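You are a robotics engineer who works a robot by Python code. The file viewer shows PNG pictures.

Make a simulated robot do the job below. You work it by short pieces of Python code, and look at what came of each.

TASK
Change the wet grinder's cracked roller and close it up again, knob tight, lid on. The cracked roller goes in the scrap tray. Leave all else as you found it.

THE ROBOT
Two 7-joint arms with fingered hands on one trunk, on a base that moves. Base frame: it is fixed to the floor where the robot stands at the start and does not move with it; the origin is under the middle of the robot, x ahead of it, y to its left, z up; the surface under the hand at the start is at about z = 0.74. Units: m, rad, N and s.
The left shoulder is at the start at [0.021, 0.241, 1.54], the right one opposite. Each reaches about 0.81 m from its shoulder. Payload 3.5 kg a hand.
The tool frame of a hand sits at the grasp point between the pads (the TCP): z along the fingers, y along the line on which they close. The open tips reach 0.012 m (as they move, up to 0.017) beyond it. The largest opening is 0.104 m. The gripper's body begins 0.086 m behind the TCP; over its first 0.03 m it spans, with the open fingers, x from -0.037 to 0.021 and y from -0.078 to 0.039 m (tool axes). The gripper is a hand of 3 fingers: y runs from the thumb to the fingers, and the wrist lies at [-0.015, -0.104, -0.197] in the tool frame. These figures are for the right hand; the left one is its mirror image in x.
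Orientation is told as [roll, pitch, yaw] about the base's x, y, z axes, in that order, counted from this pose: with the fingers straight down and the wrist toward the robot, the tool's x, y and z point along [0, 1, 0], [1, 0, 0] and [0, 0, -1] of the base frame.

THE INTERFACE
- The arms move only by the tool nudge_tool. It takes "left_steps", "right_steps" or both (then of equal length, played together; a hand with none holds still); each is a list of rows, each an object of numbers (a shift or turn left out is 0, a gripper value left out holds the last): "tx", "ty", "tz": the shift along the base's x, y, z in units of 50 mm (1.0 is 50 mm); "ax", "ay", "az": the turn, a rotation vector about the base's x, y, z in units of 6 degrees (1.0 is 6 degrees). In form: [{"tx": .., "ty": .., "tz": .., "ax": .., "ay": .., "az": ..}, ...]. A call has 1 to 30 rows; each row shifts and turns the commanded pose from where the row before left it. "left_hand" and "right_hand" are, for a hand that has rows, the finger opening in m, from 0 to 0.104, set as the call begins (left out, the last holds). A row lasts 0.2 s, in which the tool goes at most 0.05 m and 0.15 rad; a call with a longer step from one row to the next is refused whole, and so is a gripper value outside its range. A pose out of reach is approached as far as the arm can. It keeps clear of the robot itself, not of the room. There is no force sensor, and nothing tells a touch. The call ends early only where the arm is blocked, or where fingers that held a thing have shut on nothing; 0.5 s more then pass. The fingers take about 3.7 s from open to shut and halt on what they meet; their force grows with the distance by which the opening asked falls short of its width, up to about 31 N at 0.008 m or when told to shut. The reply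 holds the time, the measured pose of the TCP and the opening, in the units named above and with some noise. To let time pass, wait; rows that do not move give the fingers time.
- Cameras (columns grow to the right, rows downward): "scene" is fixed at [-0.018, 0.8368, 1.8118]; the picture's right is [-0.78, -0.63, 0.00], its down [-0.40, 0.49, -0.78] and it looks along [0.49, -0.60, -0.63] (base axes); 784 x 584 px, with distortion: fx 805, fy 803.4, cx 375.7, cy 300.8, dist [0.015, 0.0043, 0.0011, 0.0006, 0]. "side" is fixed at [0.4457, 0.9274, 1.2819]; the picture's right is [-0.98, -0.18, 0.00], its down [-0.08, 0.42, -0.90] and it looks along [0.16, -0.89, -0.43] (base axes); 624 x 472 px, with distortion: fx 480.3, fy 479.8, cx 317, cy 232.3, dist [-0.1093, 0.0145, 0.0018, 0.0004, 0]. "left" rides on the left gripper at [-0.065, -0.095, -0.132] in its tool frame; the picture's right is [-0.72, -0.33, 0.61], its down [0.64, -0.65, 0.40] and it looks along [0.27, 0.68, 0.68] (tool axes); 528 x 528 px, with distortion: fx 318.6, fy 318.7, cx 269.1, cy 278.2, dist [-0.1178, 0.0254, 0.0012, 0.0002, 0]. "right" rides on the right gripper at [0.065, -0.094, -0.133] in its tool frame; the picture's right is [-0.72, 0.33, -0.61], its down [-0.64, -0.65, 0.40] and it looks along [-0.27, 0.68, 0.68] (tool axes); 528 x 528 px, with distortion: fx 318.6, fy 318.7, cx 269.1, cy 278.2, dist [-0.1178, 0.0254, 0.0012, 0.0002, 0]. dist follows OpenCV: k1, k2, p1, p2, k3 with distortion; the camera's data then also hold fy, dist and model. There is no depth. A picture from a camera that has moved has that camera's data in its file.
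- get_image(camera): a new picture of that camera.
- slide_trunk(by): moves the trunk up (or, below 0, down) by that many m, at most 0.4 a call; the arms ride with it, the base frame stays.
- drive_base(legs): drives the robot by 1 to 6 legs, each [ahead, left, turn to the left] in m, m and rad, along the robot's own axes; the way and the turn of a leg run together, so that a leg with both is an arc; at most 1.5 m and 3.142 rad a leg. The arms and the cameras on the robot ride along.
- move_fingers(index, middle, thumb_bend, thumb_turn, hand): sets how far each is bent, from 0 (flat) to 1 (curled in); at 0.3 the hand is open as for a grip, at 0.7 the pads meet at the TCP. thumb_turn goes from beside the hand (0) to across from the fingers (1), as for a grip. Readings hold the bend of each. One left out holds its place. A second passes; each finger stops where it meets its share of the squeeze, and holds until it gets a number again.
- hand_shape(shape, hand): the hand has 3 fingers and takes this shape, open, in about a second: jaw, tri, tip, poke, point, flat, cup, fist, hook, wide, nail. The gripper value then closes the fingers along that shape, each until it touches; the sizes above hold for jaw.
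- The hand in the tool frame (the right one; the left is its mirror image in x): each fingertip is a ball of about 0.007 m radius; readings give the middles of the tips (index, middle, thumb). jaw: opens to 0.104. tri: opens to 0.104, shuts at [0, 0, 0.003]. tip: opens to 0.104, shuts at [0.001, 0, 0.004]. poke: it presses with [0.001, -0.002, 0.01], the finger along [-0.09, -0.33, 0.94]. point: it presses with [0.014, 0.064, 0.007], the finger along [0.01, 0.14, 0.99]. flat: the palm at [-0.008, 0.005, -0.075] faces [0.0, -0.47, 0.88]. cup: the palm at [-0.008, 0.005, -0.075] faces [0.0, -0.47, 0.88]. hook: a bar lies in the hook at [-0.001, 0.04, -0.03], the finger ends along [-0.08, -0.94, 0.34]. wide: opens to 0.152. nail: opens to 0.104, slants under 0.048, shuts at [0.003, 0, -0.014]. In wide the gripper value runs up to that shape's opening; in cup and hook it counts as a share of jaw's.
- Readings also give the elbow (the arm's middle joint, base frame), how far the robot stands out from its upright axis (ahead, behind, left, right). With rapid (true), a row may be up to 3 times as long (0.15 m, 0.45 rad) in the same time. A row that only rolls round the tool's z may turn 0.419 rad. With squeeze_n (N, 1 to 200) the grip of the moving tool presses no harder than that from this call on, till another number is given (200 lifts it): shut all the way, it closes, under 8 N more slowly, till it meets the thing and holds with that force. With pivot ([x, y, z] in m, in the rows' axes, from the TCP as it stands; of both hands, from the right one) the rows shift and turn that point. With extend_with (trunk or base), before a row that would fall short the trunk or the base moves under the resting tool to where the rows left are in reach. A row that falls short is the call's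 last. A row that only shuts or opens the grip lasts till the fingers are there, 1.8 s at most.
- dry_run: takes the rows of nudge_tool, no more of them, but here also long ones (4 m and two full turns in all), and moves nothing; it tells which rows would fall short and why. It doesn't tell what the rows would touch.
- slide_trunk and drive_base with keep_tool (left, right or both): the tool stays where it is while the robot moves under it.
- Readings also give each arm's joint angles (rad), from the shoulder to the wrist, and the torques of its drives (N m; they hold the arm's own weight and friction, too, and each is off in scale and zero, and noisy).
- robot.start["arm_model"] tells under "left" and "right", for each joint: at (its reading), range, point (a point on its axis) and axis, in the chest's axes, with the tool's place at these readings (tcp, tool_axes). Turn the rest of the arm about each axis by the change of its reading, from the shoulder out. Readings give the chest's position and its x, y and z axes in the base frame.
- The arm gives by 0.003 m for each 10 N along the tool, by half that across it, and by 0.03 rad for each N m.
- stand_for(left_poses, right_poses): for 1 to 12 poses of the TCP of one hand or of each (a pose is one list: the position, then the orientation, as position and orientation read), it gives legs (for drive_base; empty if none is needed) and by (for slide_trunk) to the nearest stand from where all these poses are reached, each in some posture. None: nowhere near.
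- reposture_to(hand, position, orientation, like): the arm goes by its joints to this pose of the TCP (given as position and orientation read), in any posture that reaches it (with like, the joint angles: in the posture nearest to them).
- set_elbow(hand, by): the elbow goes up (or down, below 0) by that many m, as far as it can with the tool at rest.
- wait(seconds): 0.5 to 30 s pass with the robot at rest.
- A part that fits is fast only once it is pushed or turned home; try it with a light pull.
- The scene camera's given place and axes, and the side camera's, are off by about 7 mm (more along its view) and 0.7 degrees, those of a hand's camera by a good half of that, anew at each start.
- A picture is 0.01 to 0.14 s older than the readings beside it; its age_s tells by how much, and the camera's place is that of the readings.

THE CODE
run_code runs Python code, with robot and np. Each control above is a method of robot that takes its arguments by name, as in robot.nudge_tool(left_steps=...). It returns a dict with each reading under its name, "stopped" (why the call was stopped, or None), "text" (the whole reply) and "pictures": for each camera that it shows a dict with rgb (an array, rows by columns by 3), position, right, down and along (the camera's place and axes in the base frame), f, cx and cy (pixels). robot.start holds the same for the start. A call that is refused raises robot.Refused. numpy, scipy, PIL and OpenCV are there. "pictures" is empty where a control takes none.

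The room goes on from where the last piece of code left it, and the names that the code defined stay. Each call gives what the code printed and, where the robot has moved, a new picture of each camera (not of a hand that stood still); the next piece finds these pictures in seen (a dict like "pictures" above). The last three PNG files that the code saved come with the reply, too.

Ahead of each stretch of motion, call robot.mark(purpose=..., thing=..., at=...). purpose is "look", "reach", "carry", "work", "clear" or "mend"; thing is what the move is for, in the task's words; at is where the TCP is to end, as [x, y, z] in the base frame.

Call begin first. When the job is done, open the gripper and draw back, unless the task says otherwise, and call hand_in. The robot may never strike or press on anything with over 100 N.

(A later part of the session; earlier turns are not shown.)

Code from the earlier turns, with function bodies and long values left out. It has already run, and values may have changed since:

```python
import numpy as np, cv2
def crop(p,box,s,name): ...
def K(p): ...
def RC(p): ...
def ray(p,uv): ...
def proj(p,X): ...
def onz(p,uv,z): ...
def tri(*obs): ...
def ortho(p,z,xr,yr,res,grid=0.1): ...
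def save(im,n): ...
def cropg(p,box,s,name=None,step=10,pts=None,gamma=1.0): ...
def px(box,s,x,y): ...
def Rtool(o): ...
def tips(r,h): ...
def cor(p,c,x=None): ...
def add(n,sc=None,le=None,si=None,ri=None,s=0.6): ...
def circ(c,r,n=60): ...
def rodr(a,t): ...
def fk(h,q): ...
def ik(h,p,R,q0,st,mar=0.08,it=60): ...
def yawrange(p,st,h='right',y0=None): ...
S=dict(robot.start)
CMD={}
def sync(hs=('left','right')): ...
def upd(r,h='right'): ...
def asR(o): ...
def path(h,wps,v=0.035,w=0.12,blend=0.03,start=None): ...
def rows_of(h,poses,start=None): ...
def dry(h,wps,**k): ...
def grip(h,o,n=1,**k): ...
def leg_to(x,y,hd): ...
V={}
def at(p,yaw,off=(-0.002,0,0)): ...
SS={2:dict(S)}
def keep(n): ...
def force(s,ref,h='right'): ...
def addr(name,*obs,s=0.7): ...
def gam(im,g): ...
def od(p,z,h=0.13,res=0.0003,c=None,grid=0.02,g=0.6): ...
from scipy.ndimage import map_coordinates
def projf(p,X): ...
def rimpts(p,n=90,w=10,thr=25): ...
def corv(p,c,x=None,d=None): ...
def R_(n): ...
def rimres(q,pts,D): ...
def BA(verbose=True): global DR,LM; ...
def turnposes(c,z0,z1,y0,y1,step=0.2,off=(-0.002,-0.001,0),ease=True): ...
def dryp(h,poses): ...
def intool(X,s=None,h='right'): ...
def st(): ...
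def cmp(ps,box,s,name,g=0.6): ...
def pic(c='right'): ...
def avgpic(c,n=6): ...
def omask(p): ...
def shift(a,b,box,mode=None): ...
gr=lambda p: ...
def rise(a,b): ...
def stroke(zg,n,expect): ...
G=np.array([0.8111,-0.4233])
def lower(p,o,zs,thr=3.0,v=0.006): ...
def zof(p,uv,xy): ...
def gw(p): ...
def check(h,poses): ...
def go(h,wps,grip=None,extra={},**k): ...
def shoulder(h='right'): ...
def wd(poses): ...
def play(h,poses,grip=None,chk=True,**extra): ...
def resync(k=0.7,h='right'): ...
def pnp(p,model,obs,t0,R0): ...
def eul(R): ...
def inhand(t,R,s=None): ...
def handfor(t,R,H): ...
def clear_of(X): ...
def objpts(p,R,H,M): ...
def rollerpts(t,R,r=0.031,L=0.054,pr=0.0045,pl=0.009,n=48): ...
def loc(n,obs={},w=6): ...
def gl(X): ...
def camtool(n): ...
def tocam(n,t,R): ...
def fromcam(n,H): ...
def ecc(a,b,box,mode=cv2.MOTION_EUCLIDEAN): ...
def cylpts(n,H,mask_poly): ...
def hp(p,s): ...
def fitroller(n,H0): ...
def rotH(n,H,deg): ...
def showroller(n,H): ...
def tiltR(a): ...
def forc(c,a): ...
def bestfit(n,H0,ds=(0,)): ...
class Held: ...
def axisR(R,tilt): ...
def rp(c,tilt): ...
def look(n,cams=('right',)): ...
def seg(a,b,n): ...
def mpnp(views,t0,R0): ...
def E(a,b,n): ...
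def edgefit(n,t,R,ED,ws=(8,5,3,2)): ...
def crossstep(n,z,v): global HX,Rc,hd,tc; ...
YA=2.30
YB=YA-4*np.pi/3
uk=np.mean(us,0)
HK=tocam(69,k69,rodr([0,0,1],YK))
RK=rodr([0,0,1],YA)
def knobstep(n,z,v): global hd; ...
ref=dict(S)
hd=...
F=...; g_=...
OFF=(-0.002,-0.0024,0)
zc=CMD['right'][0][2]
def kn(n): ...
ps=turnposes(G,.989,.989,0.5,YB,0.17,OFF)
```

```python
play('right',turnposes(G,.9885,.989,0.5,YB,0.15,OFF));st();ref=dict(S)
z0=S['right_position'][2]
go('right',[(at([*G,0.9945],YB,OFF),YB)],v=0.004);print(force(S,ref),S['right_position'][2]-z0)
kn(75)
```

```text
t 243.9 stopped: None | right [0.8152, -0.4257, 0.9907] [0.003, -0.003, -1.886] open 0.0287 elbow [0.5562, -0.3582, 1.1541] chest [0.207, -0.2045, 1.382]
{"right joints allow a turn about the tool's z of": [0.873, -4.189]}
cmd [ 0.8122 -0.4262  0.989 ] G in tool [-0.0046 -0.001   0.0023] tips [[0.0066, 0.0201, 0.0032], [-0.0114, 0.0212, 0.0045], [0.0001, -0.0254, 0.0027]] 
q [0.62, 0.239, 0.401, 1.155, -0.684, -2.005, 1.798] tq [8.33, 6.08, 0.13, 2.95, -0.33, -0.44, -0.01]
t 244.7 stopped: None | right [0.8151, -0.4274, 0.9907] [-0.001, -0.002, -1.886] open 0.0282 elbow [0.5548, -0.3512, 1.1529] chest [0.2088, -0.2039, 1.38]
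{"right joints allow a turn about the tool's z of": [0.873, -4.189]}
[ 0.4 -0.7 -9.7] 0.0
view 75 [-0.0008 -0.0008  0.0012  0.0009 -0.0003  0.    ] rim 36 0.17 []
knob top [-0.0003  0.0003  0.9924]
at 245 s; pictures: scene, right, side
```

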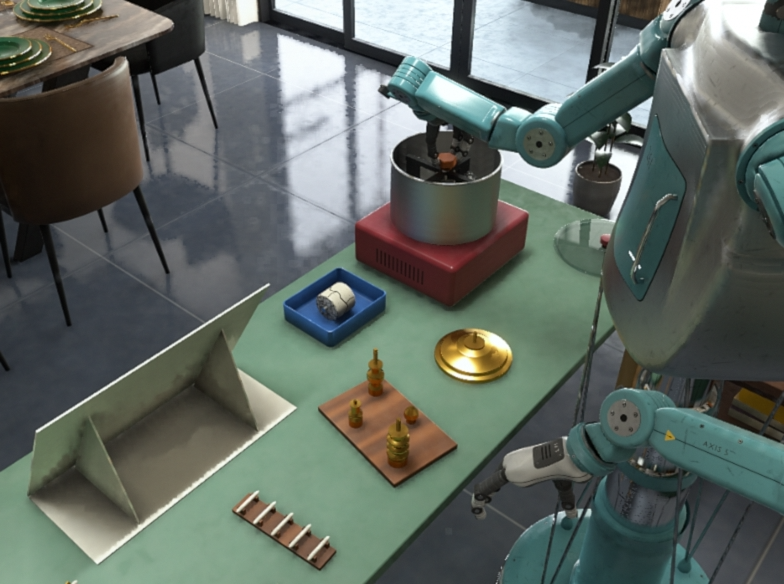

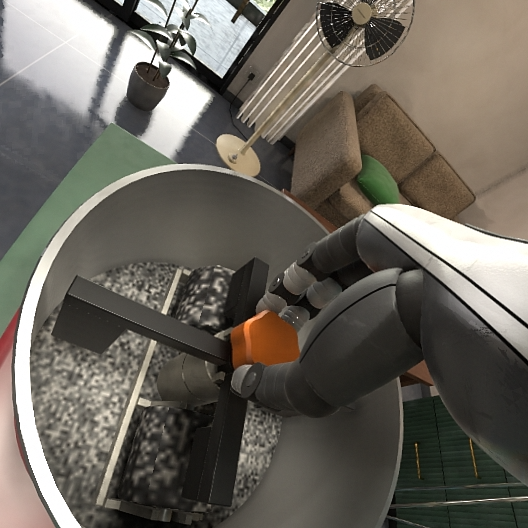

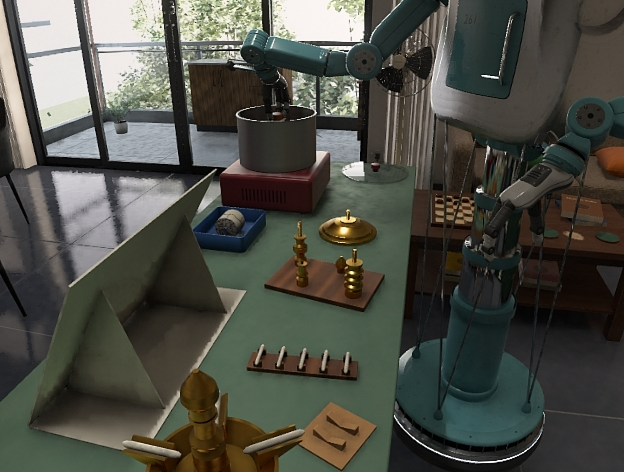

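```python
go('right',[(at([*G,0.9905],YB,OFF),YB)],v=0.006)
def knobyaw(n):
    A=omask(V[70]['right'])[295:356,220:310].astype(np.float32);B=omask(V[n]['right'])[295:356,220:310].astype(np.float32)
    cc,W=cv2.findTransformECC(A,B,np.eye(2,3,dtype=np.float32),cv2.MOTION_EUCLIDEAN,(3,100,1e-5),None,3);return round(float(np.degrees(np.arctan2(W[1,0],W[0,0]))),1),round(cc,3)
def regrip(zg,y0=None,y1=None,sq=25):
    y0=YB if y0 is None else y0;y1=YA if y1 is None else y1
    grip('right',0.06)
    play('right',turnposes(G,CMD['right'][0][2],zg,y0,y1,0.28,OFF))
    grip('right',0.0,squeeze_n=sq)
def tighten(zg,n):
    regrip(zg)
    play('right',turnposes(G,zg,zg-.001,YA,YB,0.17,OFF));kn(n);print('in hand',knobyaw(n),S['right_joint torques'],S['right_fingertips'])
tighten(0.9885,76);tighten(0.9877,77)
for n in(76,77):print(shift(gr(V[75]['scene']),gr(V[n]['scene']),(438,154,455,170)))
```

```text
t 245.2 stopped: None | right [0.8151, -0.4274, 0.9902] [0.003, -0.006, -1.887] open 0.0285 elbow [0.5573, -0.352, 1.1555] chest [0.2081, -0.2039, 1.3808]
{"right joints allow a turn about the tool's z of": [0.873, -4.189]}
t 246.6 stopped: None | right [0.8131, -0.4274, 0.991] [0.001, -0.006, -1.888] open 0.0587 elbow [0.5573, -0.3514, 1.1504] chest [0.2079, -0.2042, 1.3807]
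t 250.5 stopped: None | right [0.8084, -0.4234, 0.9881] [0.003, -0.001, 2.306] open 0.0588 elbow [0.6185, -0.4792, 1.249] chest [0.2079, -0.2042, 1.381]
{"right joints allow a turn about the tool's z of": [5.236, -0.175]}
t 252.4 stopped: None | right [0.8088, -0.4242, 0.9876] [0.003, -0.001, 2.301] open 0.0271 elbow [0.6185, -0.4792, 1.249] chest [0.2077, -0.2043, 1.381]
t 258.3 stopped: None | right [0.813, -0.4256, 0.9871] [-0.005, -0.003, -1.885] open 0.0261 elbow [0.5558, -0.3525, 1.1563] chest [0.2063, -0.2044, 1.3801]
{"right joints allow a turn about the tool's z of": [0.873, -4.189]}
view 76 [-0.0012  0.0019 -0.0005 -0.001  -0.0002 -0.0002] rim 34 0.15 []
knob top [ 0.     -0.      0.9911]
in hand (-3.0, 0.993) [12.99, 8.68, -1.46, 5.16, -0.6, 0.11, 0.11] [[0.0076, 0.0181, 0.0034], [-0.0122, 0.0198, 0.0044], [-0.0004, -0.0263, 0.0029]]
t 260.6 stopped: None | right [0.8128, -0.426, 0.9892] [-0.004, -0.003, -1.885] open 0.0601 elbow [0.5558, -0.3525, 1.1563] chest [0.2061, -0.2042, 1.3801]
t 264.5 stopped: None | right [0.8087, -0.424, 0.9875] [0.001, -0.001, 2.305] open 0.0601 elbow [0.6178, -0.4789, 1.2497] chest [0.2061, -0.2042, 1.3799]
{"right joints allow a turn about the tool's z of": [5.236, -0.175]}
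t 266.4 stopped: None | right [0.8102, -0.4226, 0.9888] [-0.001, 0.0, 2.302] open 0.0288 elbow [0.6202, -0.479, 1.2518] chest [0.2062, -0.2042, 1.38]
t 271.9 stopped: None | right [0.8107, -0.4258, 0.9879] [0.003, -0.003, -1.889] open 0.0267 elbow [0.5551, -0.3534, 1.1543] chest [0.2063, -0.2047, 1.3822]
{"right joints allow a turn about the tool's z of": [0.873, -4.189]}
view 77 [-0.0004  0.0008 -0.0003 -0.0003  0.     -0.0002] rim 38 0.15 []
knob top [ 0.0001 -0.0002  0.9905]
in hand (-4.2, 0.994) [11.14, 8.0, -0.32, 4.47, -0.33, 0.59, 0.19] [[0.0061, 0.0197, 0.004], [-0.0108, 0.0198, 0.0029], [0.0002, -0.0266, 0.0031]]
(array([0.74, 0.62], dtype=float32), 0.98)
(array([0.95, 1.21], dtype=float32), 0.98)
at 272 s; pictures: scene, right, side
```

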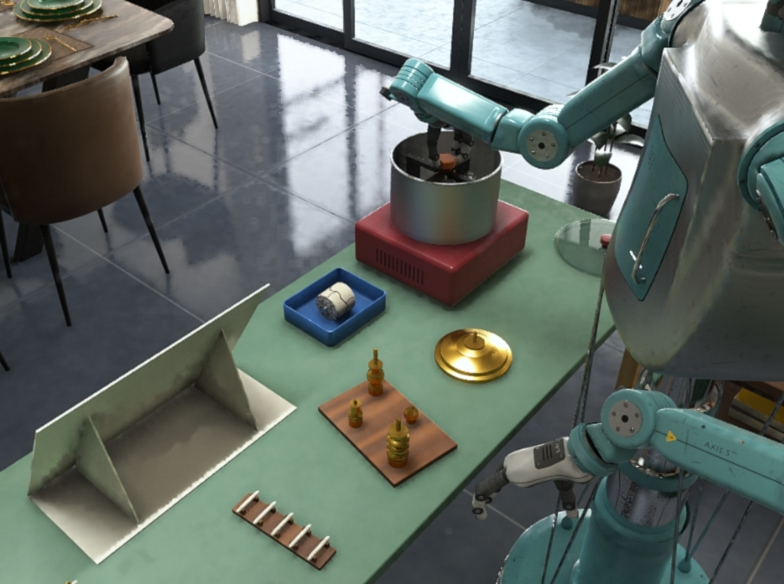

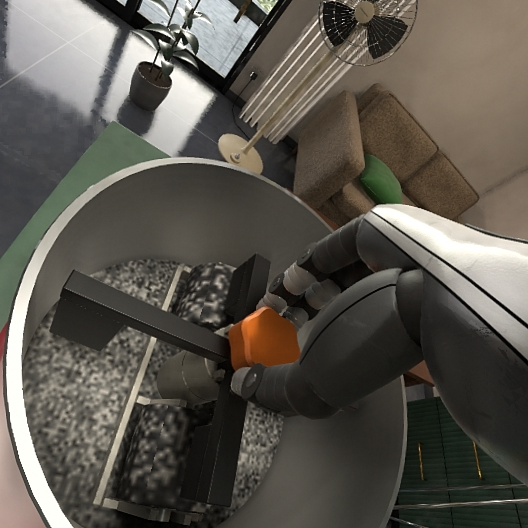

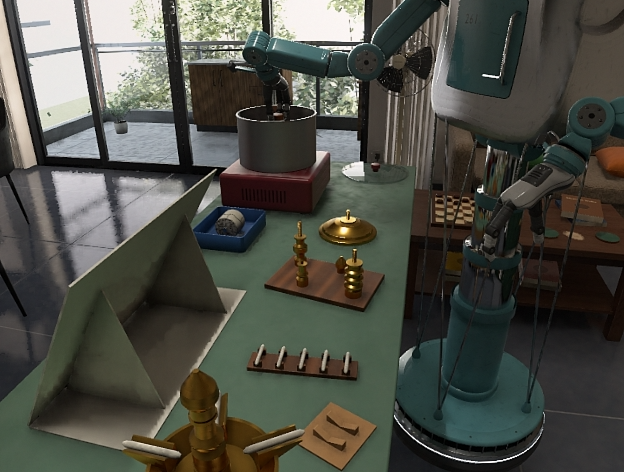

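```python
tighten(0.9868,78);tighten(0.986,79)
cmp([V[70]['right'],V[78]['right'],V[79]['right']],(215,285,315,410),5,'a.png')
```

```text
t 273.3 stopped: None | right [0.8137, -0.4263, 0.988] [0.003, -0.001, -1.885] open 0.0595 elbow [0.5527, -0.3542, 1.153] chest [0.2071, -0.2049, 1.3813]
t 276.8 stopped: None | right [0.8094, -0.421, 0.9906] [-0.004, -0.006, 2.301] open 0.0597 elbow [0.618, -0.4818, 1.2515] chest [0.2071, -0.2047, 1.3812]
{"right joints allow a turn about the tool's z of": [5.236, -0.175]}
t 278.9 stopped: None | right [0.8089, -0.4212, 0.9901] [-0.001, -0.005, 2.298] open 0.0271 elbow [0.618, -0.4818, 1.2515] chest [0.2067, -0.2048, 1.3812]
t 284.6 stopped: None | right [0.812, -0.427, 0.988] [0.003, -0.01, -1.893] open 0.0256 elbow [0.551, -0.3506, 1.1527] chest [0.2067, -0.2053, 1.3811]
{"right joints allow a turn about the tool's z of": [0.873, -4.189]}
view 78 [0.0025 0.0018 0.0002 0.0003 0.0001 0.0001] rim 44 0.18 []
knob top [-0.0002  0.0003  0.9898]
in hand (-4.3, 0.994) [12.41, 5.15, -1.07, 5.35, -0.08, 0.59, 0.13] [[0.0049, 0.0185, 0.0048], [-0.0111, 0.0195, 0.0039], [-0.0006, -0.0266, 0.003]]
t 285.9 stopped: None | right [0.8134, -0.4251, 0.9891] [0.002, -0.003, -1.887] open 0.0602 elbow [0.551, -0.3506, 1.1527] chest [0.207, -0.2049, 1.3811]
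t 289.5 stopped: None | right [0.8083, -0.4223, 0.9885] [-0.006, -0.01, 2.302] open 0.0599 elbow [0.6189, -0.4763, 1.2524] chest [0.2069, -0.2039, 1.3815]
{"right joints allow a turn about the tool's z of": [5.236, -0.175]}
t 291.6 stopped: None | right [0.8093, -0.4222, 0.9872] [-0.003, -0.006, 2.3] open 0.0297 elbow [0.6192, -0.4781, 1.2523] chest [0.207, -0.2039, 1.3815]
t 297.3 stopped: None | right [0.8121, -0.4265, 0.9884] [0.003, -0.002, -1.892] open 0.0262 elbow [0.5547, -0.3547, 1.1532] chest [0.2064, -0.205, 1.3796]
{"right joints allow a turn about the tool's z of": [0.873, -4.189]}
view 79 [ 0.001  -0.0007 -0.0002 -0.0003 -0.0001 -0.0016] rim 40 0.14 []
knob top [-0.      0.      0.9889]
in hand (-5.4, 0.994) [12.46, 9.27, -0.69, 5.73, -0.62, 0.55, 0.23] [[0.0059, 0.0203, 0.0045], [-0.012, 0.0206, 0.0042], [-0.0018, -0.0264, 0.0036]]
at 297 s; pictures: scene, side, a.png
```

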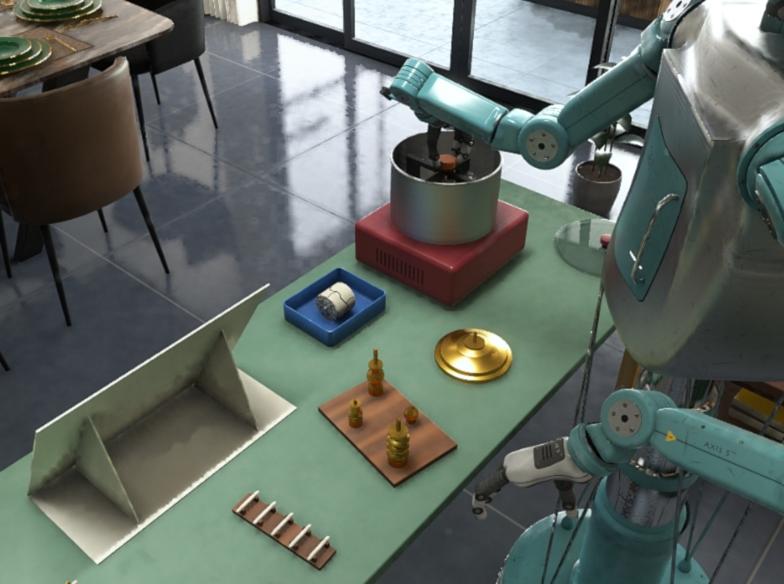

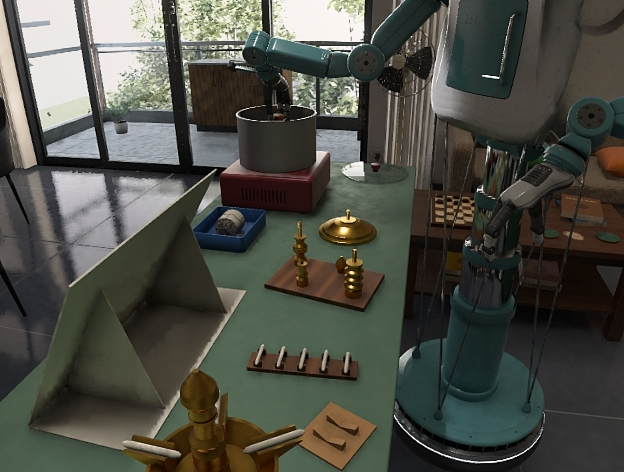

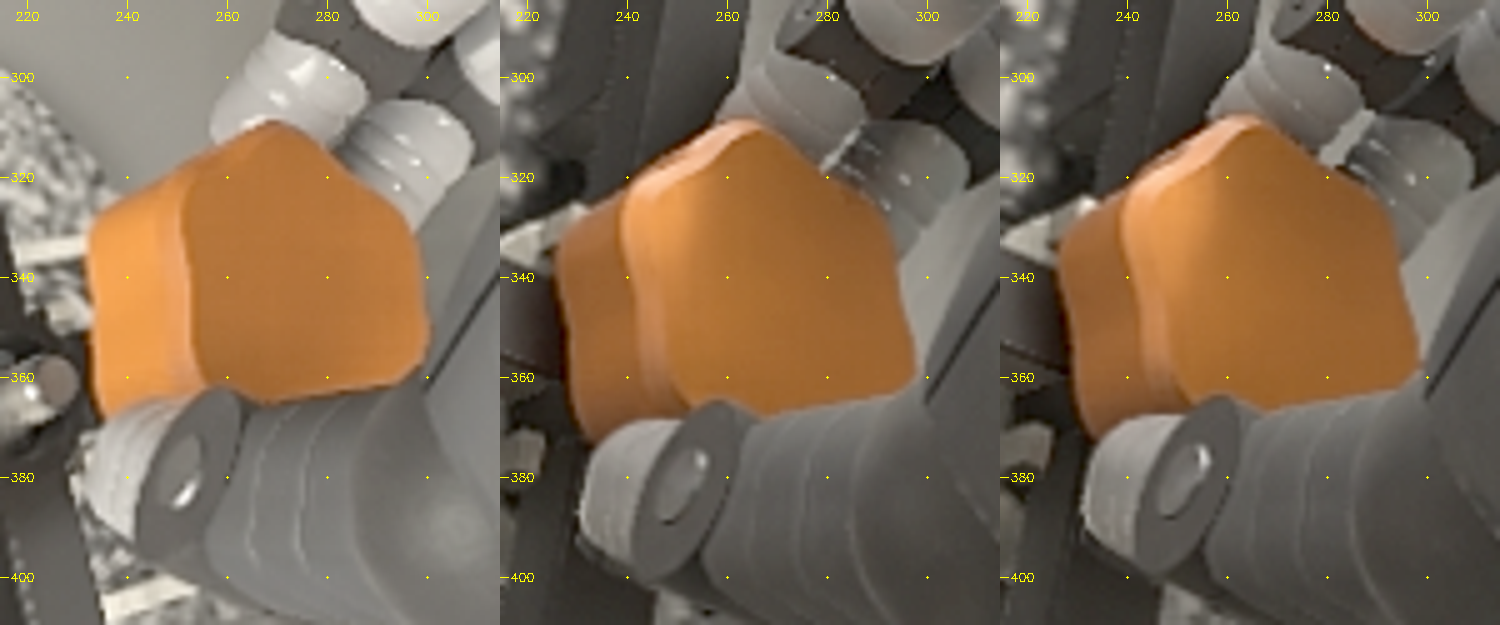

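```python
regrip(0.9835,sq=200)
kn(80);print('in hand',knobyaw(80),S['right_joint torques'])
y=YA;n=81
for y1 in(0.5,-0.3,-0.7,-1.05,-1.35,-1.62,-1.89):
    play('right',turnposes(G,.9835,.9835,y,y1,0.15,OFF));y=y1
    kn(n);a=knobyaw(n);print('== yaw',y,'in hand',a,S['right_joint torques'],S['right_fingertips']);n+=1
    if a[0]<-9 or a[1]<0.97: break
cmp([V[k]['right'] for k in(n-3,n-2,n-1)],(215,285,315,410),5,'a.png')
```

```text
t 298.8 stopped: None | right [0.8132, -0.4254, 0.989] [0.001, -0.005, -1.889] open 0.0607 elbow [0.5554, -0.355, 1.1524] chest [0.2068, -0.205, 1.3796]
t 302.4 stopped: None | right [0.8103, -0.4224, 0.9882] [0.002, -0.01, 2.305] open 0.0607 elbow [0.6209, -0.4717, 1.2542] chest [0.2061, -0.2033, 1.3822]
{"right joints allow a turn about the tool's z of": [5.236, -0.175]}
t 304.3 stopped: None | right [0.81, -0.4211, 0.9867] [0.005, -0.006, 2.3] open 0.0303 elbow [0.6212, -0.4744, 1.2521] chest [0.206, -0.2036, 1.3822]
view 80 [ 0.0005  0.0005  0.0004 -0.0002 -0.0003 -0.0008] rim 16 0.87 []
knob top [-0.     -0.      0.9886]
in hand (-6.3, 0.995) [9.84, 12.25, 2.53, 3.29, 0.26, -0.23, -0.03]
t 307.4 stopped: None | right [0.8135, -0.4206, 0.9874] [0.002, -0.002, 0.499] open 0.0258 elbow [0.4657, -0.5825, 1.1703] chest [0.2064, -0.2057, 1.3818]
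{"right joints allow a turn about the tool's z of": [3.316, -1.92]}
view 81 [ 0.0002 -0.0005 -0.0001  0.0007 -0.0001 -0.0007] rim 36 0.15 []
knob top [-0.     -0.0001  0.9886]
== yaw 0.5 in hand (-5.6, 0.969) [5.18, 14.21, 5.72, 4.41, 0.21, 0.89, 0.12] [[0.0052, 0.0194, 0.0039], [-0.0111, 0.0186, 0.0036], [-0.0002, -0.0277, 0.0028]]
at 307 s; pictures: scene, right, side, a.png
```

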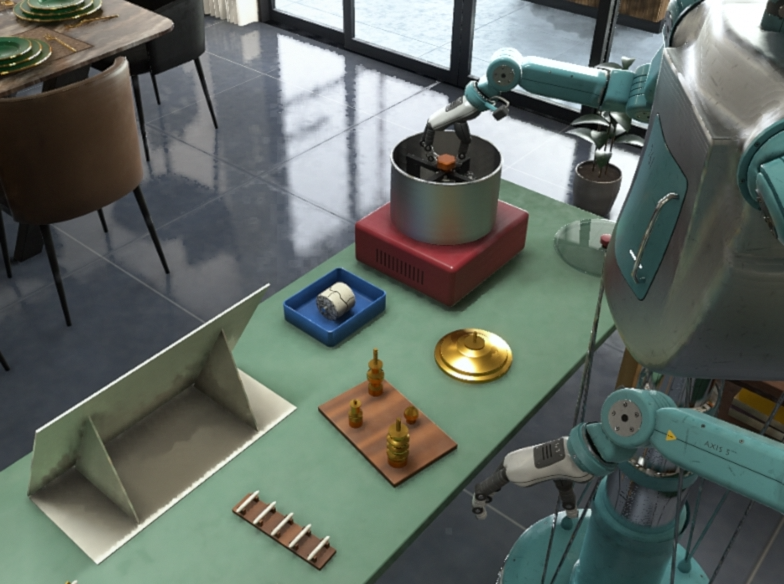

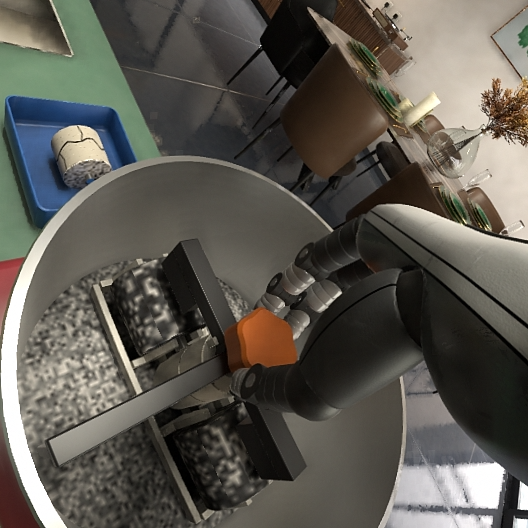

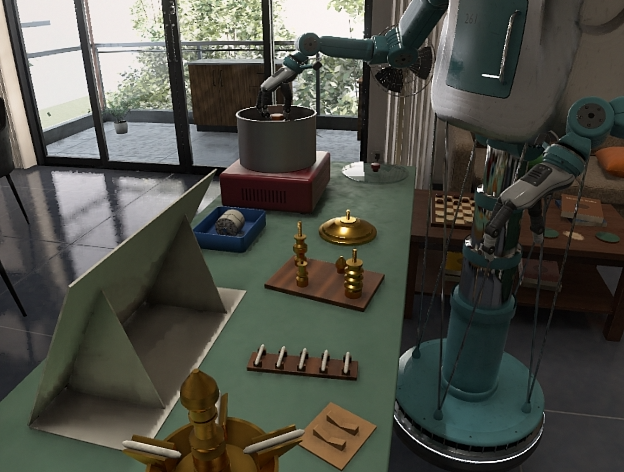

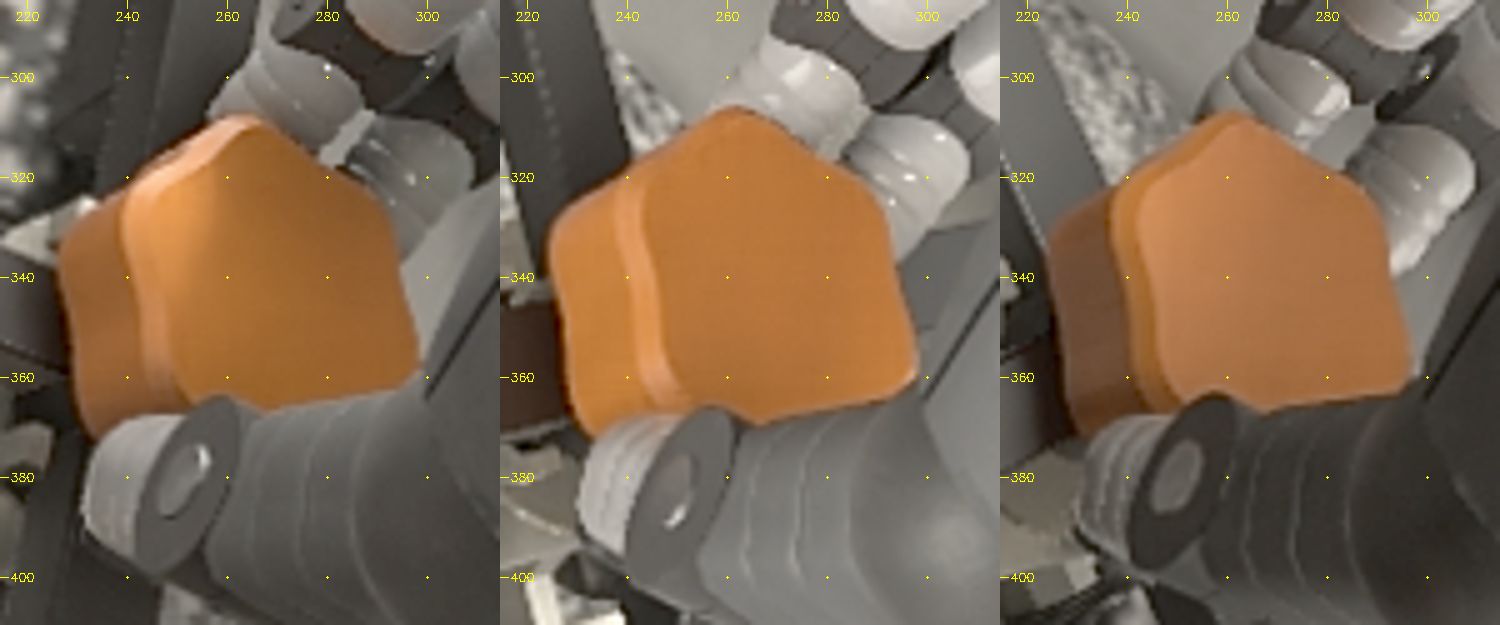

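```python
for y1 in(-0.3,-0.7,-1.05,-1.35,-1.62,-1.89):
    play('right',turnposes(G,.9835,.9835,y,y1,0.15,OFF));y=y1
    kn(n);a=knobyaw(n);print('== yaw',y,'in hand',a,S['right_joint torques'],S['right_fingertips']);n+=1
    if a[0]<-9.5 or a[1]<0.9: break
cmp([V[k]['right'] for k in(n-3,n-2,n-1)],(215,285,315,410),5,'a.png')
```

```text
t 309.2 stopped: None | right [0.8141, -0.4223, 0.9861] [0.001, 0.001, -0.298] open 0.0257 elbow [0.458, -0.5086, 1.1212] chest [0.2066, -0.2052, 1.3818]
{"right joints allow a turn about the tool's z of": [2.443, -2.618]}
view 82 [-0.0022 -0.0009 -0.0003 -0.0001 -0.0001 -0.0005] rim 36 0.21 []
knob top [0.0002 0.0001 0.9893]
== yaw -0.3 in hand (-2.6, 0.924) [5.53, 11.63, 3.65, 4.17, -0.21, 0.34, -0.03] [[0.0023, 0.0203, 0.0044], [-0.0115, 0.0191, 0.0027], [-0.002, -0.0269, 0.003]]
t 310.7 stopped: None | right [0.816, -0.4226, 0.9875] [0.003, 0.001, -0.7] open 0.0258 elbow [0.476, -0.4665, 1.1088] chest [0.2068, -0.2052, 1.3818]
{"right joints allow a turn about the tool's z of": [2.094, -2.967]}
view 83 [ 0.0003 -0.0011  0.0009  0.0004  0.0004  0.0001] rim 30 0.16 []
knob top [0.0001 0.     0.9883]
== yaw -0.7 in hand (-6.6, 0.994) [7.03, 10.58, 2.63, 5.32, -0.46, 0.43, 0.02] [[0.002, 0.0196, 0.0034], [-0.0115, 0.0191, 0.0027], [-0.0033, -0.0267, 0.0029]]
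t 312.0 stopped: None | right [0.8138, -0.4263, 0.9878] [-0.001, -0.007, -1.048] open 0.0257 elbow [0.4913, -0.4275, 1.1128] chest [0.2065, -0.2054, 1.3818]
{"right joints allow a turn about the tool's z of": [1.745, -3.316]}
view 84 [ 0.0003 -0.0003  0.0004  0.0002 -0.0003 -0.    ] rim 35 0.15 []
knob top [ 0.0001 -0.      0.988 ]
== yaw -1.05 in hand (-10.7, 0.994) [9.41, 9.51, 1.26, 5.33, -0.43, 0.55, 0.12] [[0.0065, 0.0193, 0.0038], [-0.012, 0.0205, 0.004], [-0.0039, -0.0257, 0.0021]]
at 312 s; pictures: scene, right, side, a.png
```

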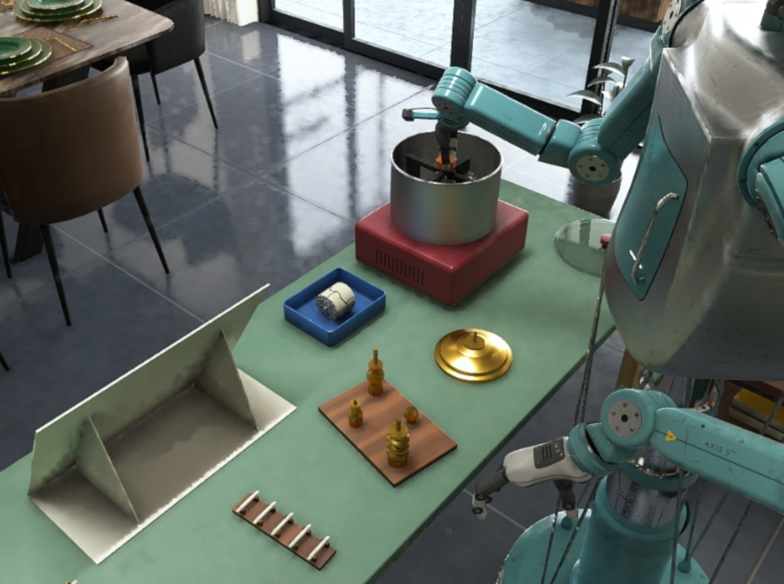

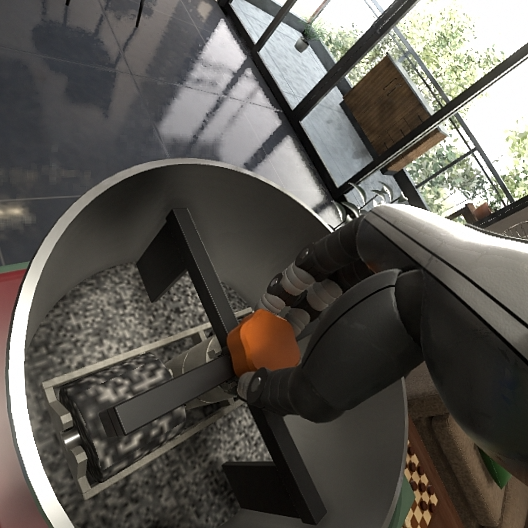

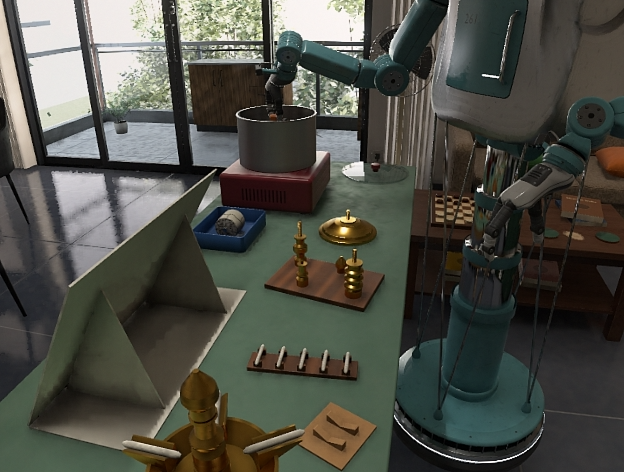

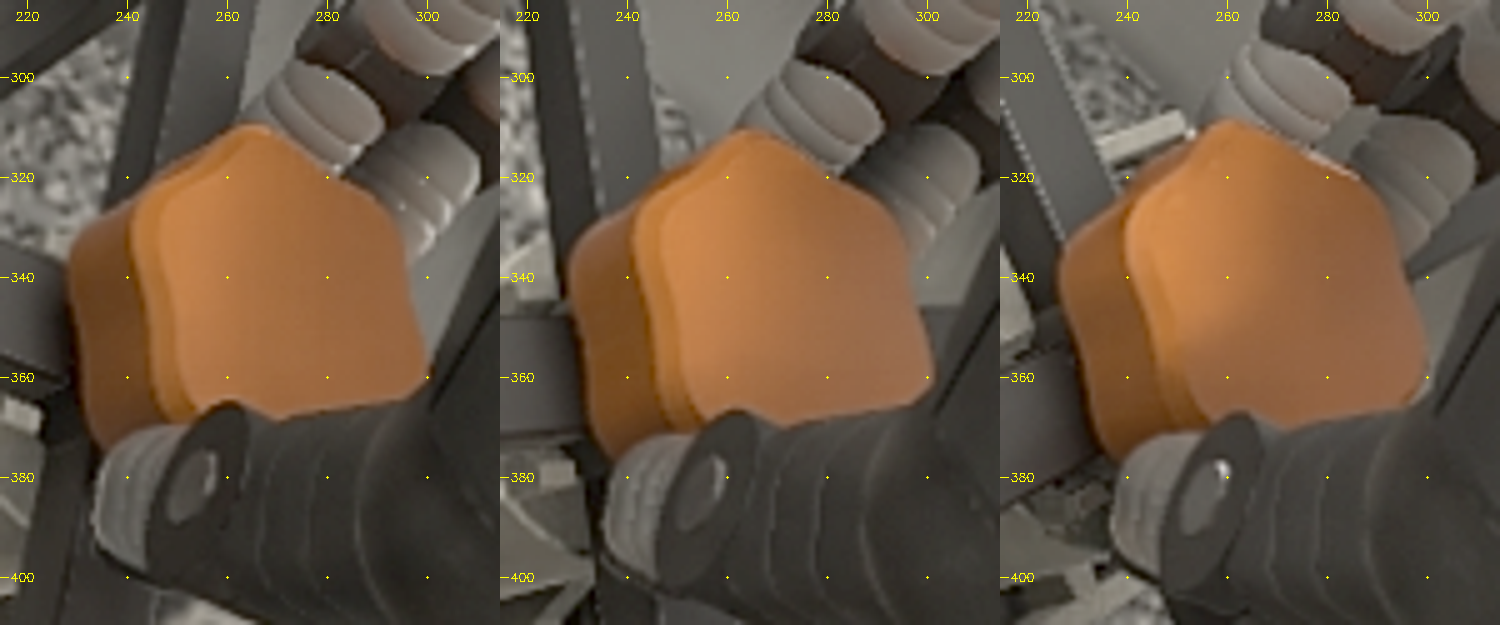

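```python
def hexang(n,z=0.9875):
    q=R_(n);m=omask(q);d=G-q['position'][:2];a0=np.arctan2(d[1],d[0]);a=a0+np.radians(np.linspace(-55,85,71));rr=np.linspace(.012,.026,141)
    X=np.stack([G[0]+rr*np.cos(a)[:,None],G[1]+rr*np.sin(a)[:,None],np.full((71,141),z)],-1);uv=projf(q,X.reshape(-1,3))
    v=map_coordinates(m,uv.T[::-1],order=1).reshape(71,141);r=.012+(v>.5).sum(1)*1e-4
    c=np.linalg.lstsq(np.stack([a*0+1,np.cos(a),np.sin(a),np.cos(6*a),np.sin(6*a)],1),r,rcond=None)[0]
    f=np.degrees(np.arctan2(-c[4],-c[3])/6);hy=np.degrees(SS[n]['right_orientation'][2]);lag=(f-hy+20)%60-20
    return round(hy,1),round(lag,1),round(hy+lag,1)
for k in(8,9,11,74,75,76,77,78,79,80,81,82,83,84):print(k,hexang(k))
for y1 in(-1.2,-1.35):
    play('right',turnposes(G,.9835,.9835,y,y1,0.08,OFF));y=y1
    kn(n);a=hexang(n);print('== hand, lag, knob',a,S['right_joint torques'],S['right_fingertips']);n+=1
    if a[1]>24: break
cmp([V[k]['right'] for k in(n-3,n-2,n-1)],(215,285,315,410),5,'a.png')
```

```text
8 (np.float64(-122.0), np.float64(-2.7), np.float64(-124.6))
9 (np.float64(-1.8), np.float64(-3.0), np.float64(-4.8))
11 (np.float64(-93.7), np.float64(0.5), np.float64(-93.3))
74 (np.float64(28.7), np.float64(39.4), np.float64(68.2))
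75 (np.float64(-108.1), np.float64(31.5), np.float64(-76.6))
76 (np.float64(-108.0), np.float64(-2.2), np.float64(-110.2))
77 (np.float64(-108.2), np.float64(4.7), np.float64(-103.5))
78 (np.float64(-108.5), np.float64(3.2), np.float64(-105.2))
79 (np.float64(-108.4), np.float64(7.9), np.float64(-100.5))
80 (np.float64(131.8), np.float64(8.4), np.float64(140.2))
81 (np.float64(28.6), np.float64(7.8), np.float64(36.4))
82 (np.float64(-17.1), np.float64(8.5), np.float64(-8.6))
83 (np.float64(-40.1), np.float64(9.4), np.float64(-30.7))
84 (np.float64(-60.0), np.float64(12.4), np.float64(-47.7))
t 313.1 stopped: None | right [0.8145, -0.4259, 0.9868] [-0.002, -0.003, -1.192] open 0.0253 elbow [0.499, -0.4125, 1.1138] chest [0.2063, -0.2056, 1.3818]
{"right joints allow a turn about the tool's z of": [1.571, -3.491]}
view 85 [ 0.0009  0.0005  0.0001  0.0002  0.0006 -0.    ] rim 29 0.16 []
knob top [-0.0001  0.      0.9882]
== hand, lag, knob (np.float64(-68.3), np.float64(10.2), np.float64(-58.1)) [10.87, 9.02, 0.85, 5.54, -0.29, 0.65, 0.16] [[0.0061, 0.0199, 0.0044], [-0.0125, 0.0188, 0.0026], [0.0011, -0.0263, 0.003]]
t 314.2 stopped: None | right [0.8129, -0.4264, 0.9874] [-0.003, -0.002, -1.349] open 0.0247 elbow [0.5116, -0.3992, 1.1209] chest [0.2059, -0.2053, 1.3818]
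{"right joints allow a turn about the tool's z of": [1.396, -3.665]}
view 86 [ 0.0008 -0.0043  0.0005  0.0004  0.0002 -0.0003] rim 22 0.76 []
knob top [ 0.0001 -0.      0.9882]
== hand, lag, knob (np.float64(-77.3), np.float64(-0.5), np.float64(-77.8)) [12.03, 9.71, 0.65, 5.79, -0.77, 0.95, 0.21] [[0.0076, 0.0195, 0.0037], [-0.0114, 0.0192, 0.004], [0.0025, -0.0255, 0.0036]]
at 314 s; pictures: scene, right, side, a.png
```

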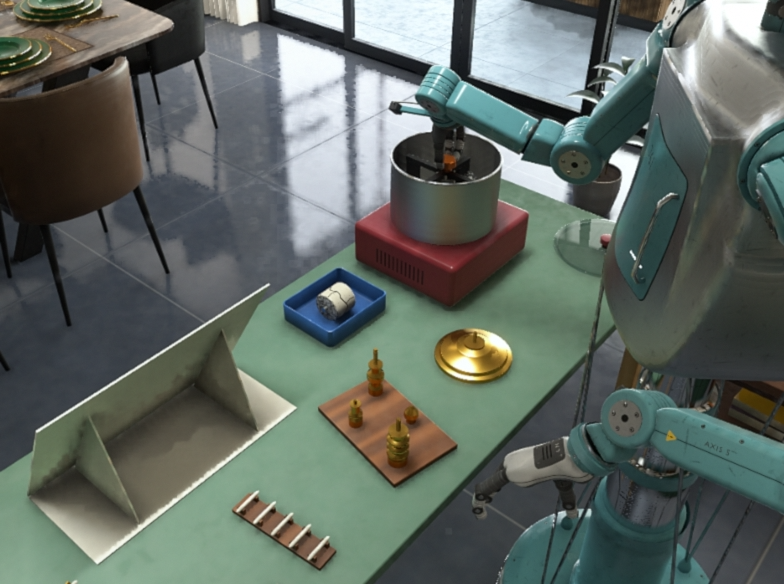

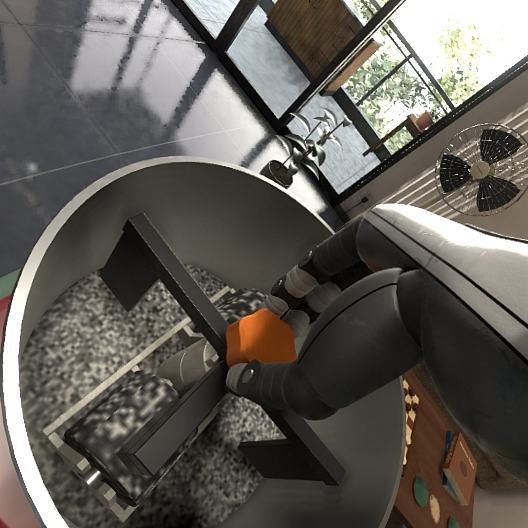

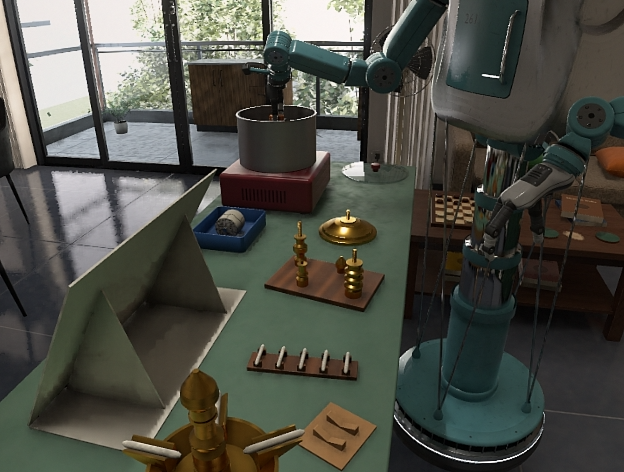

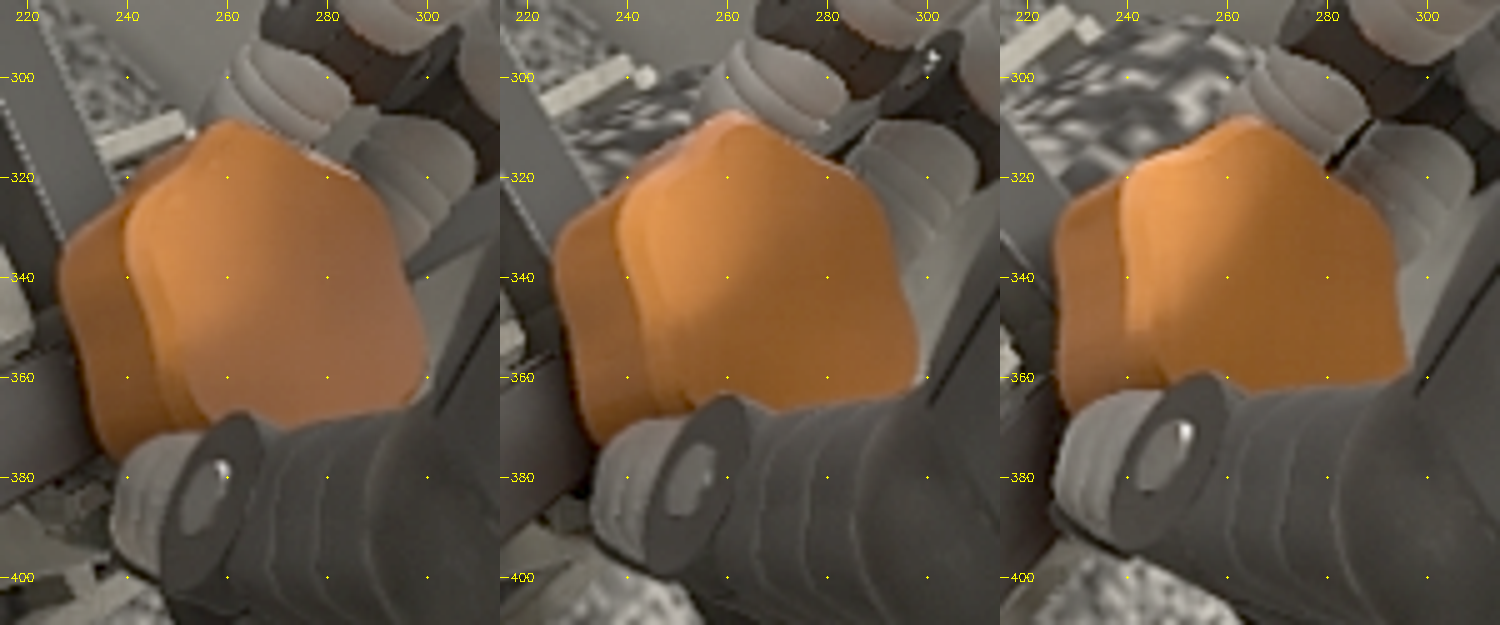

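```python
robot.mark(purpose='work',thing='orange knob (tighten)',at=[G[0],G[1],0.985])
for y1 in (-1.55,-1.75):
    play('right',turnposes(G,.9835,.9835,y,y1,0.08,OFF)); y=y1
    kn(n); print(n,hexang(n),knobyaw(n), S['right_joint torques'], S['right_opening'] if 'right_opening' in S else ''); n+=1
    if hexang(n-1)[1]>20: break
cmp([R_(k) for k in range(n-4,n)],(180,230,380,400),2,'a.png')
st()
```

```text
t 315.3 stopped: None | right [0.8154, -0.425, 0.9868] [0.002, -0.005, -1.544] open 0.0253 elbow [0.5277, -0.3786, 1.1296] chest [0.2069, -0.2055, 1.3818]
{"right joints allow a turn about the tool's z of": [1.222, -3.84]}
view 87 [-0.0015 -0.0012  0.0001 -0.0003 -0.0006 -0.0012] rim 30 0.13 []
knob top [-0.0002  0.0001  0.9881]
87 (np.float64(-88.5), np.float64(1.9), np.float64(-86.6)) (0.2, 0.995) [11.01, 6.37, -0.04, 4.89, -0.41, -0.05, 0.02] 0.0253
t 316.4 stopped: None | right [0.8151, -0.4275, 0.9871] [0.003, -0.002, -1.745] open 0.0253 elbow [0.5424, -0.3585, 1.1404] chest [0.2075, -0.2058, 1.381]
{"right joints allow a turn about the tool's z of": [1.047, -4.189]}
view 88 [-0.0006  0.0009 -0.0004 -0.0002  0.     -0.0006] rim 37 0.18 []
knob top [-0.0001  0.0001  0.9884]
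88 (np.float64(-100.0), np.float64(4.8), np.float64(-95.2)) (-1.3, 0.994) [11.08, 4.95, -0.6, 4.93, -0.4, -0.48, -0.04] 0.0253
cmd [ 0.8126 -0.426   0.9835] G in tool [-0.0047 -0.0034 -0.0013] tips [[0.0001, 0.0198, 0.0039], [-0.0123, 0.0195, 0.0037], [-0.0008, -0.0269, 0.0028]] 
q [0.562, 0.211, 0.405, 1.257, -0.707, -1.955, 1.662] tq [11.08, 4.95, -0.6, 4.93, -0.4, -0.48, -0.04]
at 316 s; pictures: scene, right, side, a.png
```

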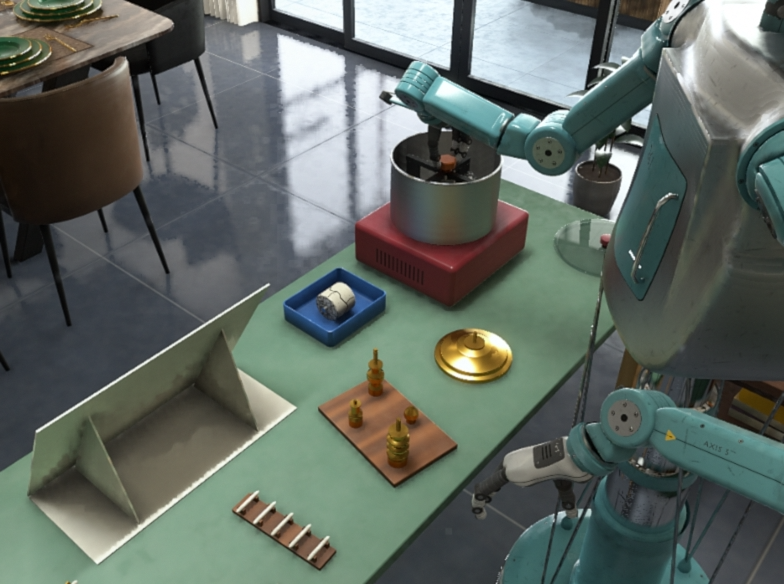

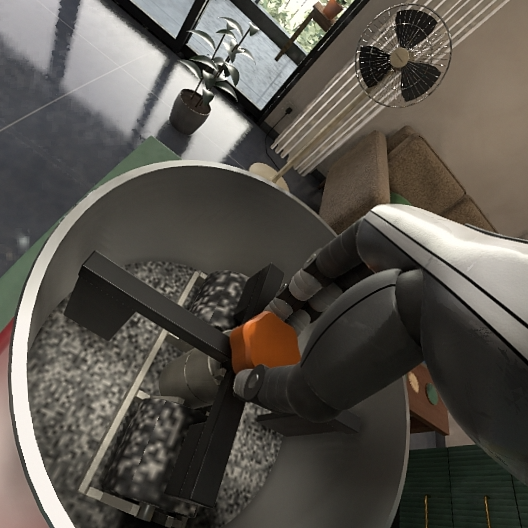

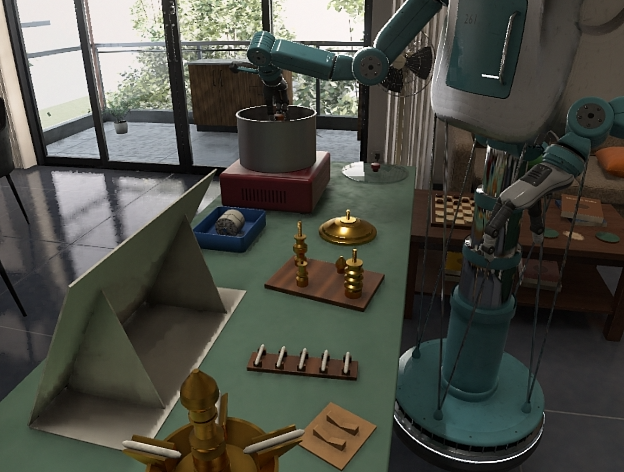

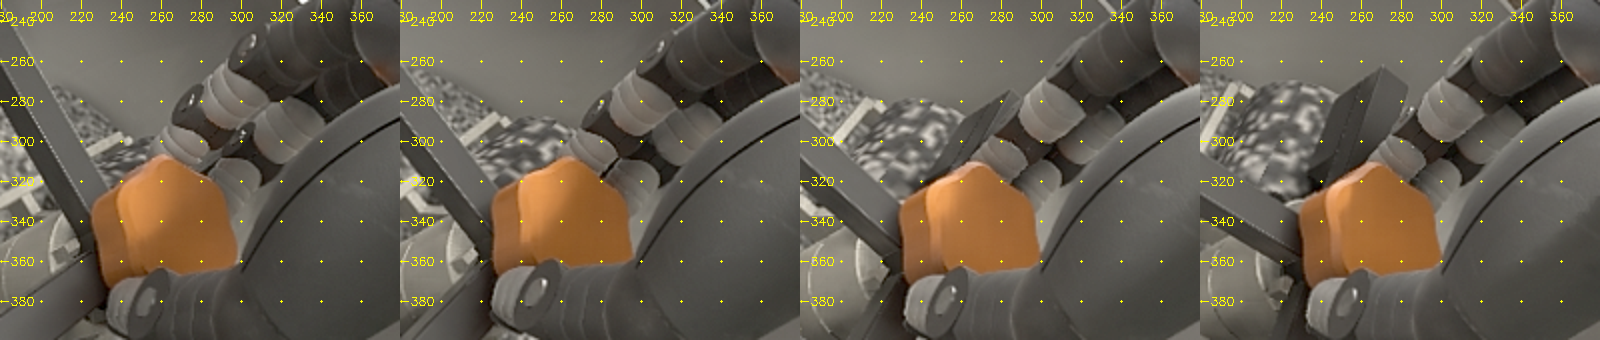

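```python
for y1 in (-2.0,-2.3,-2.6,-2.94):
    try:
        check('right',turnposes(G,.9835,.9835,y,y1,0.08,OFF)); print(y1,'ok')
    except Exception as e: print(y1,e)
for k in sorted([k for k in V if isinstance(k,int) and k>=68]):
    try: print(k, hexang(k), SS[k]['right_joint torques'], SS[k]['right_position'], SS[k].get('right_opening'))
    except Exception as e: print(k,'-',e)
```

```text
-2.0 ok
-2.3 ok
-2.6 ok
-2.94 ok
68 (np.float64(43.0), np.float64(31.1), np.float64(74.2)) [-2.15, 2.65, 0.73, 3.55, 0.14, 0.4, 0.01] [0.4832, -0.3192, 0.7623] 0.0605
69 (np.float64(43.0), np.float64(37.8), np.float64(80.8)) [-2.24, 2.13, 1.24, 3.81, 0.07, 0.32, 0.03] [0.4833, -0.3191, 0.7625] 0.0308
70 (np.float64(131.9), np.float64(39.7), np.float64(171.5)) [8.62, 12.17, 3.56, 2.71, 0.39, -0.23, 0.05] [0.8087, -0.4242, 1.022] 0.0301
71 (np.float64(131.8), np.float64(34.5), np.float64(166.3)) [10.08, 11.61, 3.2, 2.45, 0.29, -0.27, 0.0] [0.8072, -0.4241, 0.9998] 0.0301
72 (np.float64(131.9), np.float64(34.1), np.float64(166.0)) [8.95, 12.56, 3.46, 2.62, 0.4, -0.28, 0.01] [0.8079, -0.4249, 0.9937] 0.0285
73 (np.float64(131.8), np.float64(-11.2), np.float64(120.6)) [7.93, 9.11, 1.89, 1.53, 0.01, 0.12, -0.09] [0.8091, -0.4249, 0.9915] 0.0285
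74 (np.float64(28.7), np.float64(39.4), np.float64(68.2)) [4.22, 15.0, 6.09, -0.15, -0.53, 0.44, -0.1] [0.8109, -0.4204, 0.9916] 0.0299
75 (np.float64(-108.1), np.float64(31.5), np.float64(-76.6)) [11.87, 8.2, -0.3, 5.49, -1.09, -0.64, -0.03] [0.8151, -0.4274, 0.9907] 0.0282
76 (np.float64(-108.0), np.float64(-2.2), np.float64(-110.2)) [12.99, 8.68, -1.46, 5.16, -0.6, 0.11, 0.11] [0.813, -0.4256, 0.9871] 0.0261
77 (np.float64(-108.2), np.float64(4.7), np.float64(-103.5)) [11.14, 8.0, -0.32, 4.47, -0.33, 0.59, 0.19] [0.8107, -0.4258, 0.9879] 0.0267
78 (np.float64(-108.5), np.float64(3.2), np.float64(-105.2)) [12.41, 5.15, -1.07, 5.35, -0.08, 0.59, 0.13] [0.812, -0.427, 0.988] 0.0256
79 (np.float64(-108.4), np.float64(7.9), np.float64(-100.5)) [12.46, 9.27, -0.69, 5.73, -0.62, 0.55, 0.23] [0.8121, -0.4265, 0.9884] 0.0262
80 (np.float64(131.8), np.float64(8.4), np.float64(140.2)) [9.84, 12.25, 2.53, 3.29, 0.26, -0.23, -0.03] [0.81, -0.4211, 0.9867] 0.0303
81 (np.float64(28.6), np.float64(7.8), np.float64(36.4)) [5.18, 14.21, 5.72, 4.41, 0.21, 0.89, 0.12] [0.8135, -0.4206, 0.9874] 0.0258
82 (np.float64(-17.1), np.float64(8.5), np.float64(-8.6)) [5.53, 11.63, 3.65, 4.17, -0.21, 0.34, -0.03] [0.8141, -0.4223, 0.9861] 0.0257
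83 (np.float64(-40.1), np.float64(9.4), np.float64(-30.7)) [7.03, 10.58, 2.63, 5.32, -0.46, 0.43, 0.02] [0.816, -0.4226, 0.9875] 0.0258
84 (np.float64(-60.0), np.float64(12.4), np.float64(-47.7)) [9.41, 9.51, 1.26, 5.33, -0.43, 0.55, 0.12] [0.8138, -0.4263, 0.9878] 0.0257
85 (np.float64(-68.3), np.float64(10.2), np.float64(-58.1)) [10.87, 9.02, 0.85, 5.54, -0.29, 0.65, 0.16] [0.8145, -0.4259, 0.9868] 0.0253
86 (np.float64(-77.3), np.float64(-0.5), np.float64(-77.8)) [12.03, 9.71, 0.65, 5.79, -0.77, 0.95, 0.21] [0.8129, -0.4264, 0.9874] 0.0247
87 (np.float64(-88.5), np.float64(1.9), np.float64(-86.6)) [11.01, 6.37, -0.04, 4.89, -0.41, -0.05, 0.02] [0.8154, -0.425, 0.9868] 0.0253
88 (np.float64(-100.0), np.float64(4.8), np.float64(-95.2)) [11.08, 4.95, -0.6, 4.93, -0.4, -0.48, -0.04] [0.8151, -0.4275, 0.9871] 0.0253
at 316 s; pictures: scene, side
```

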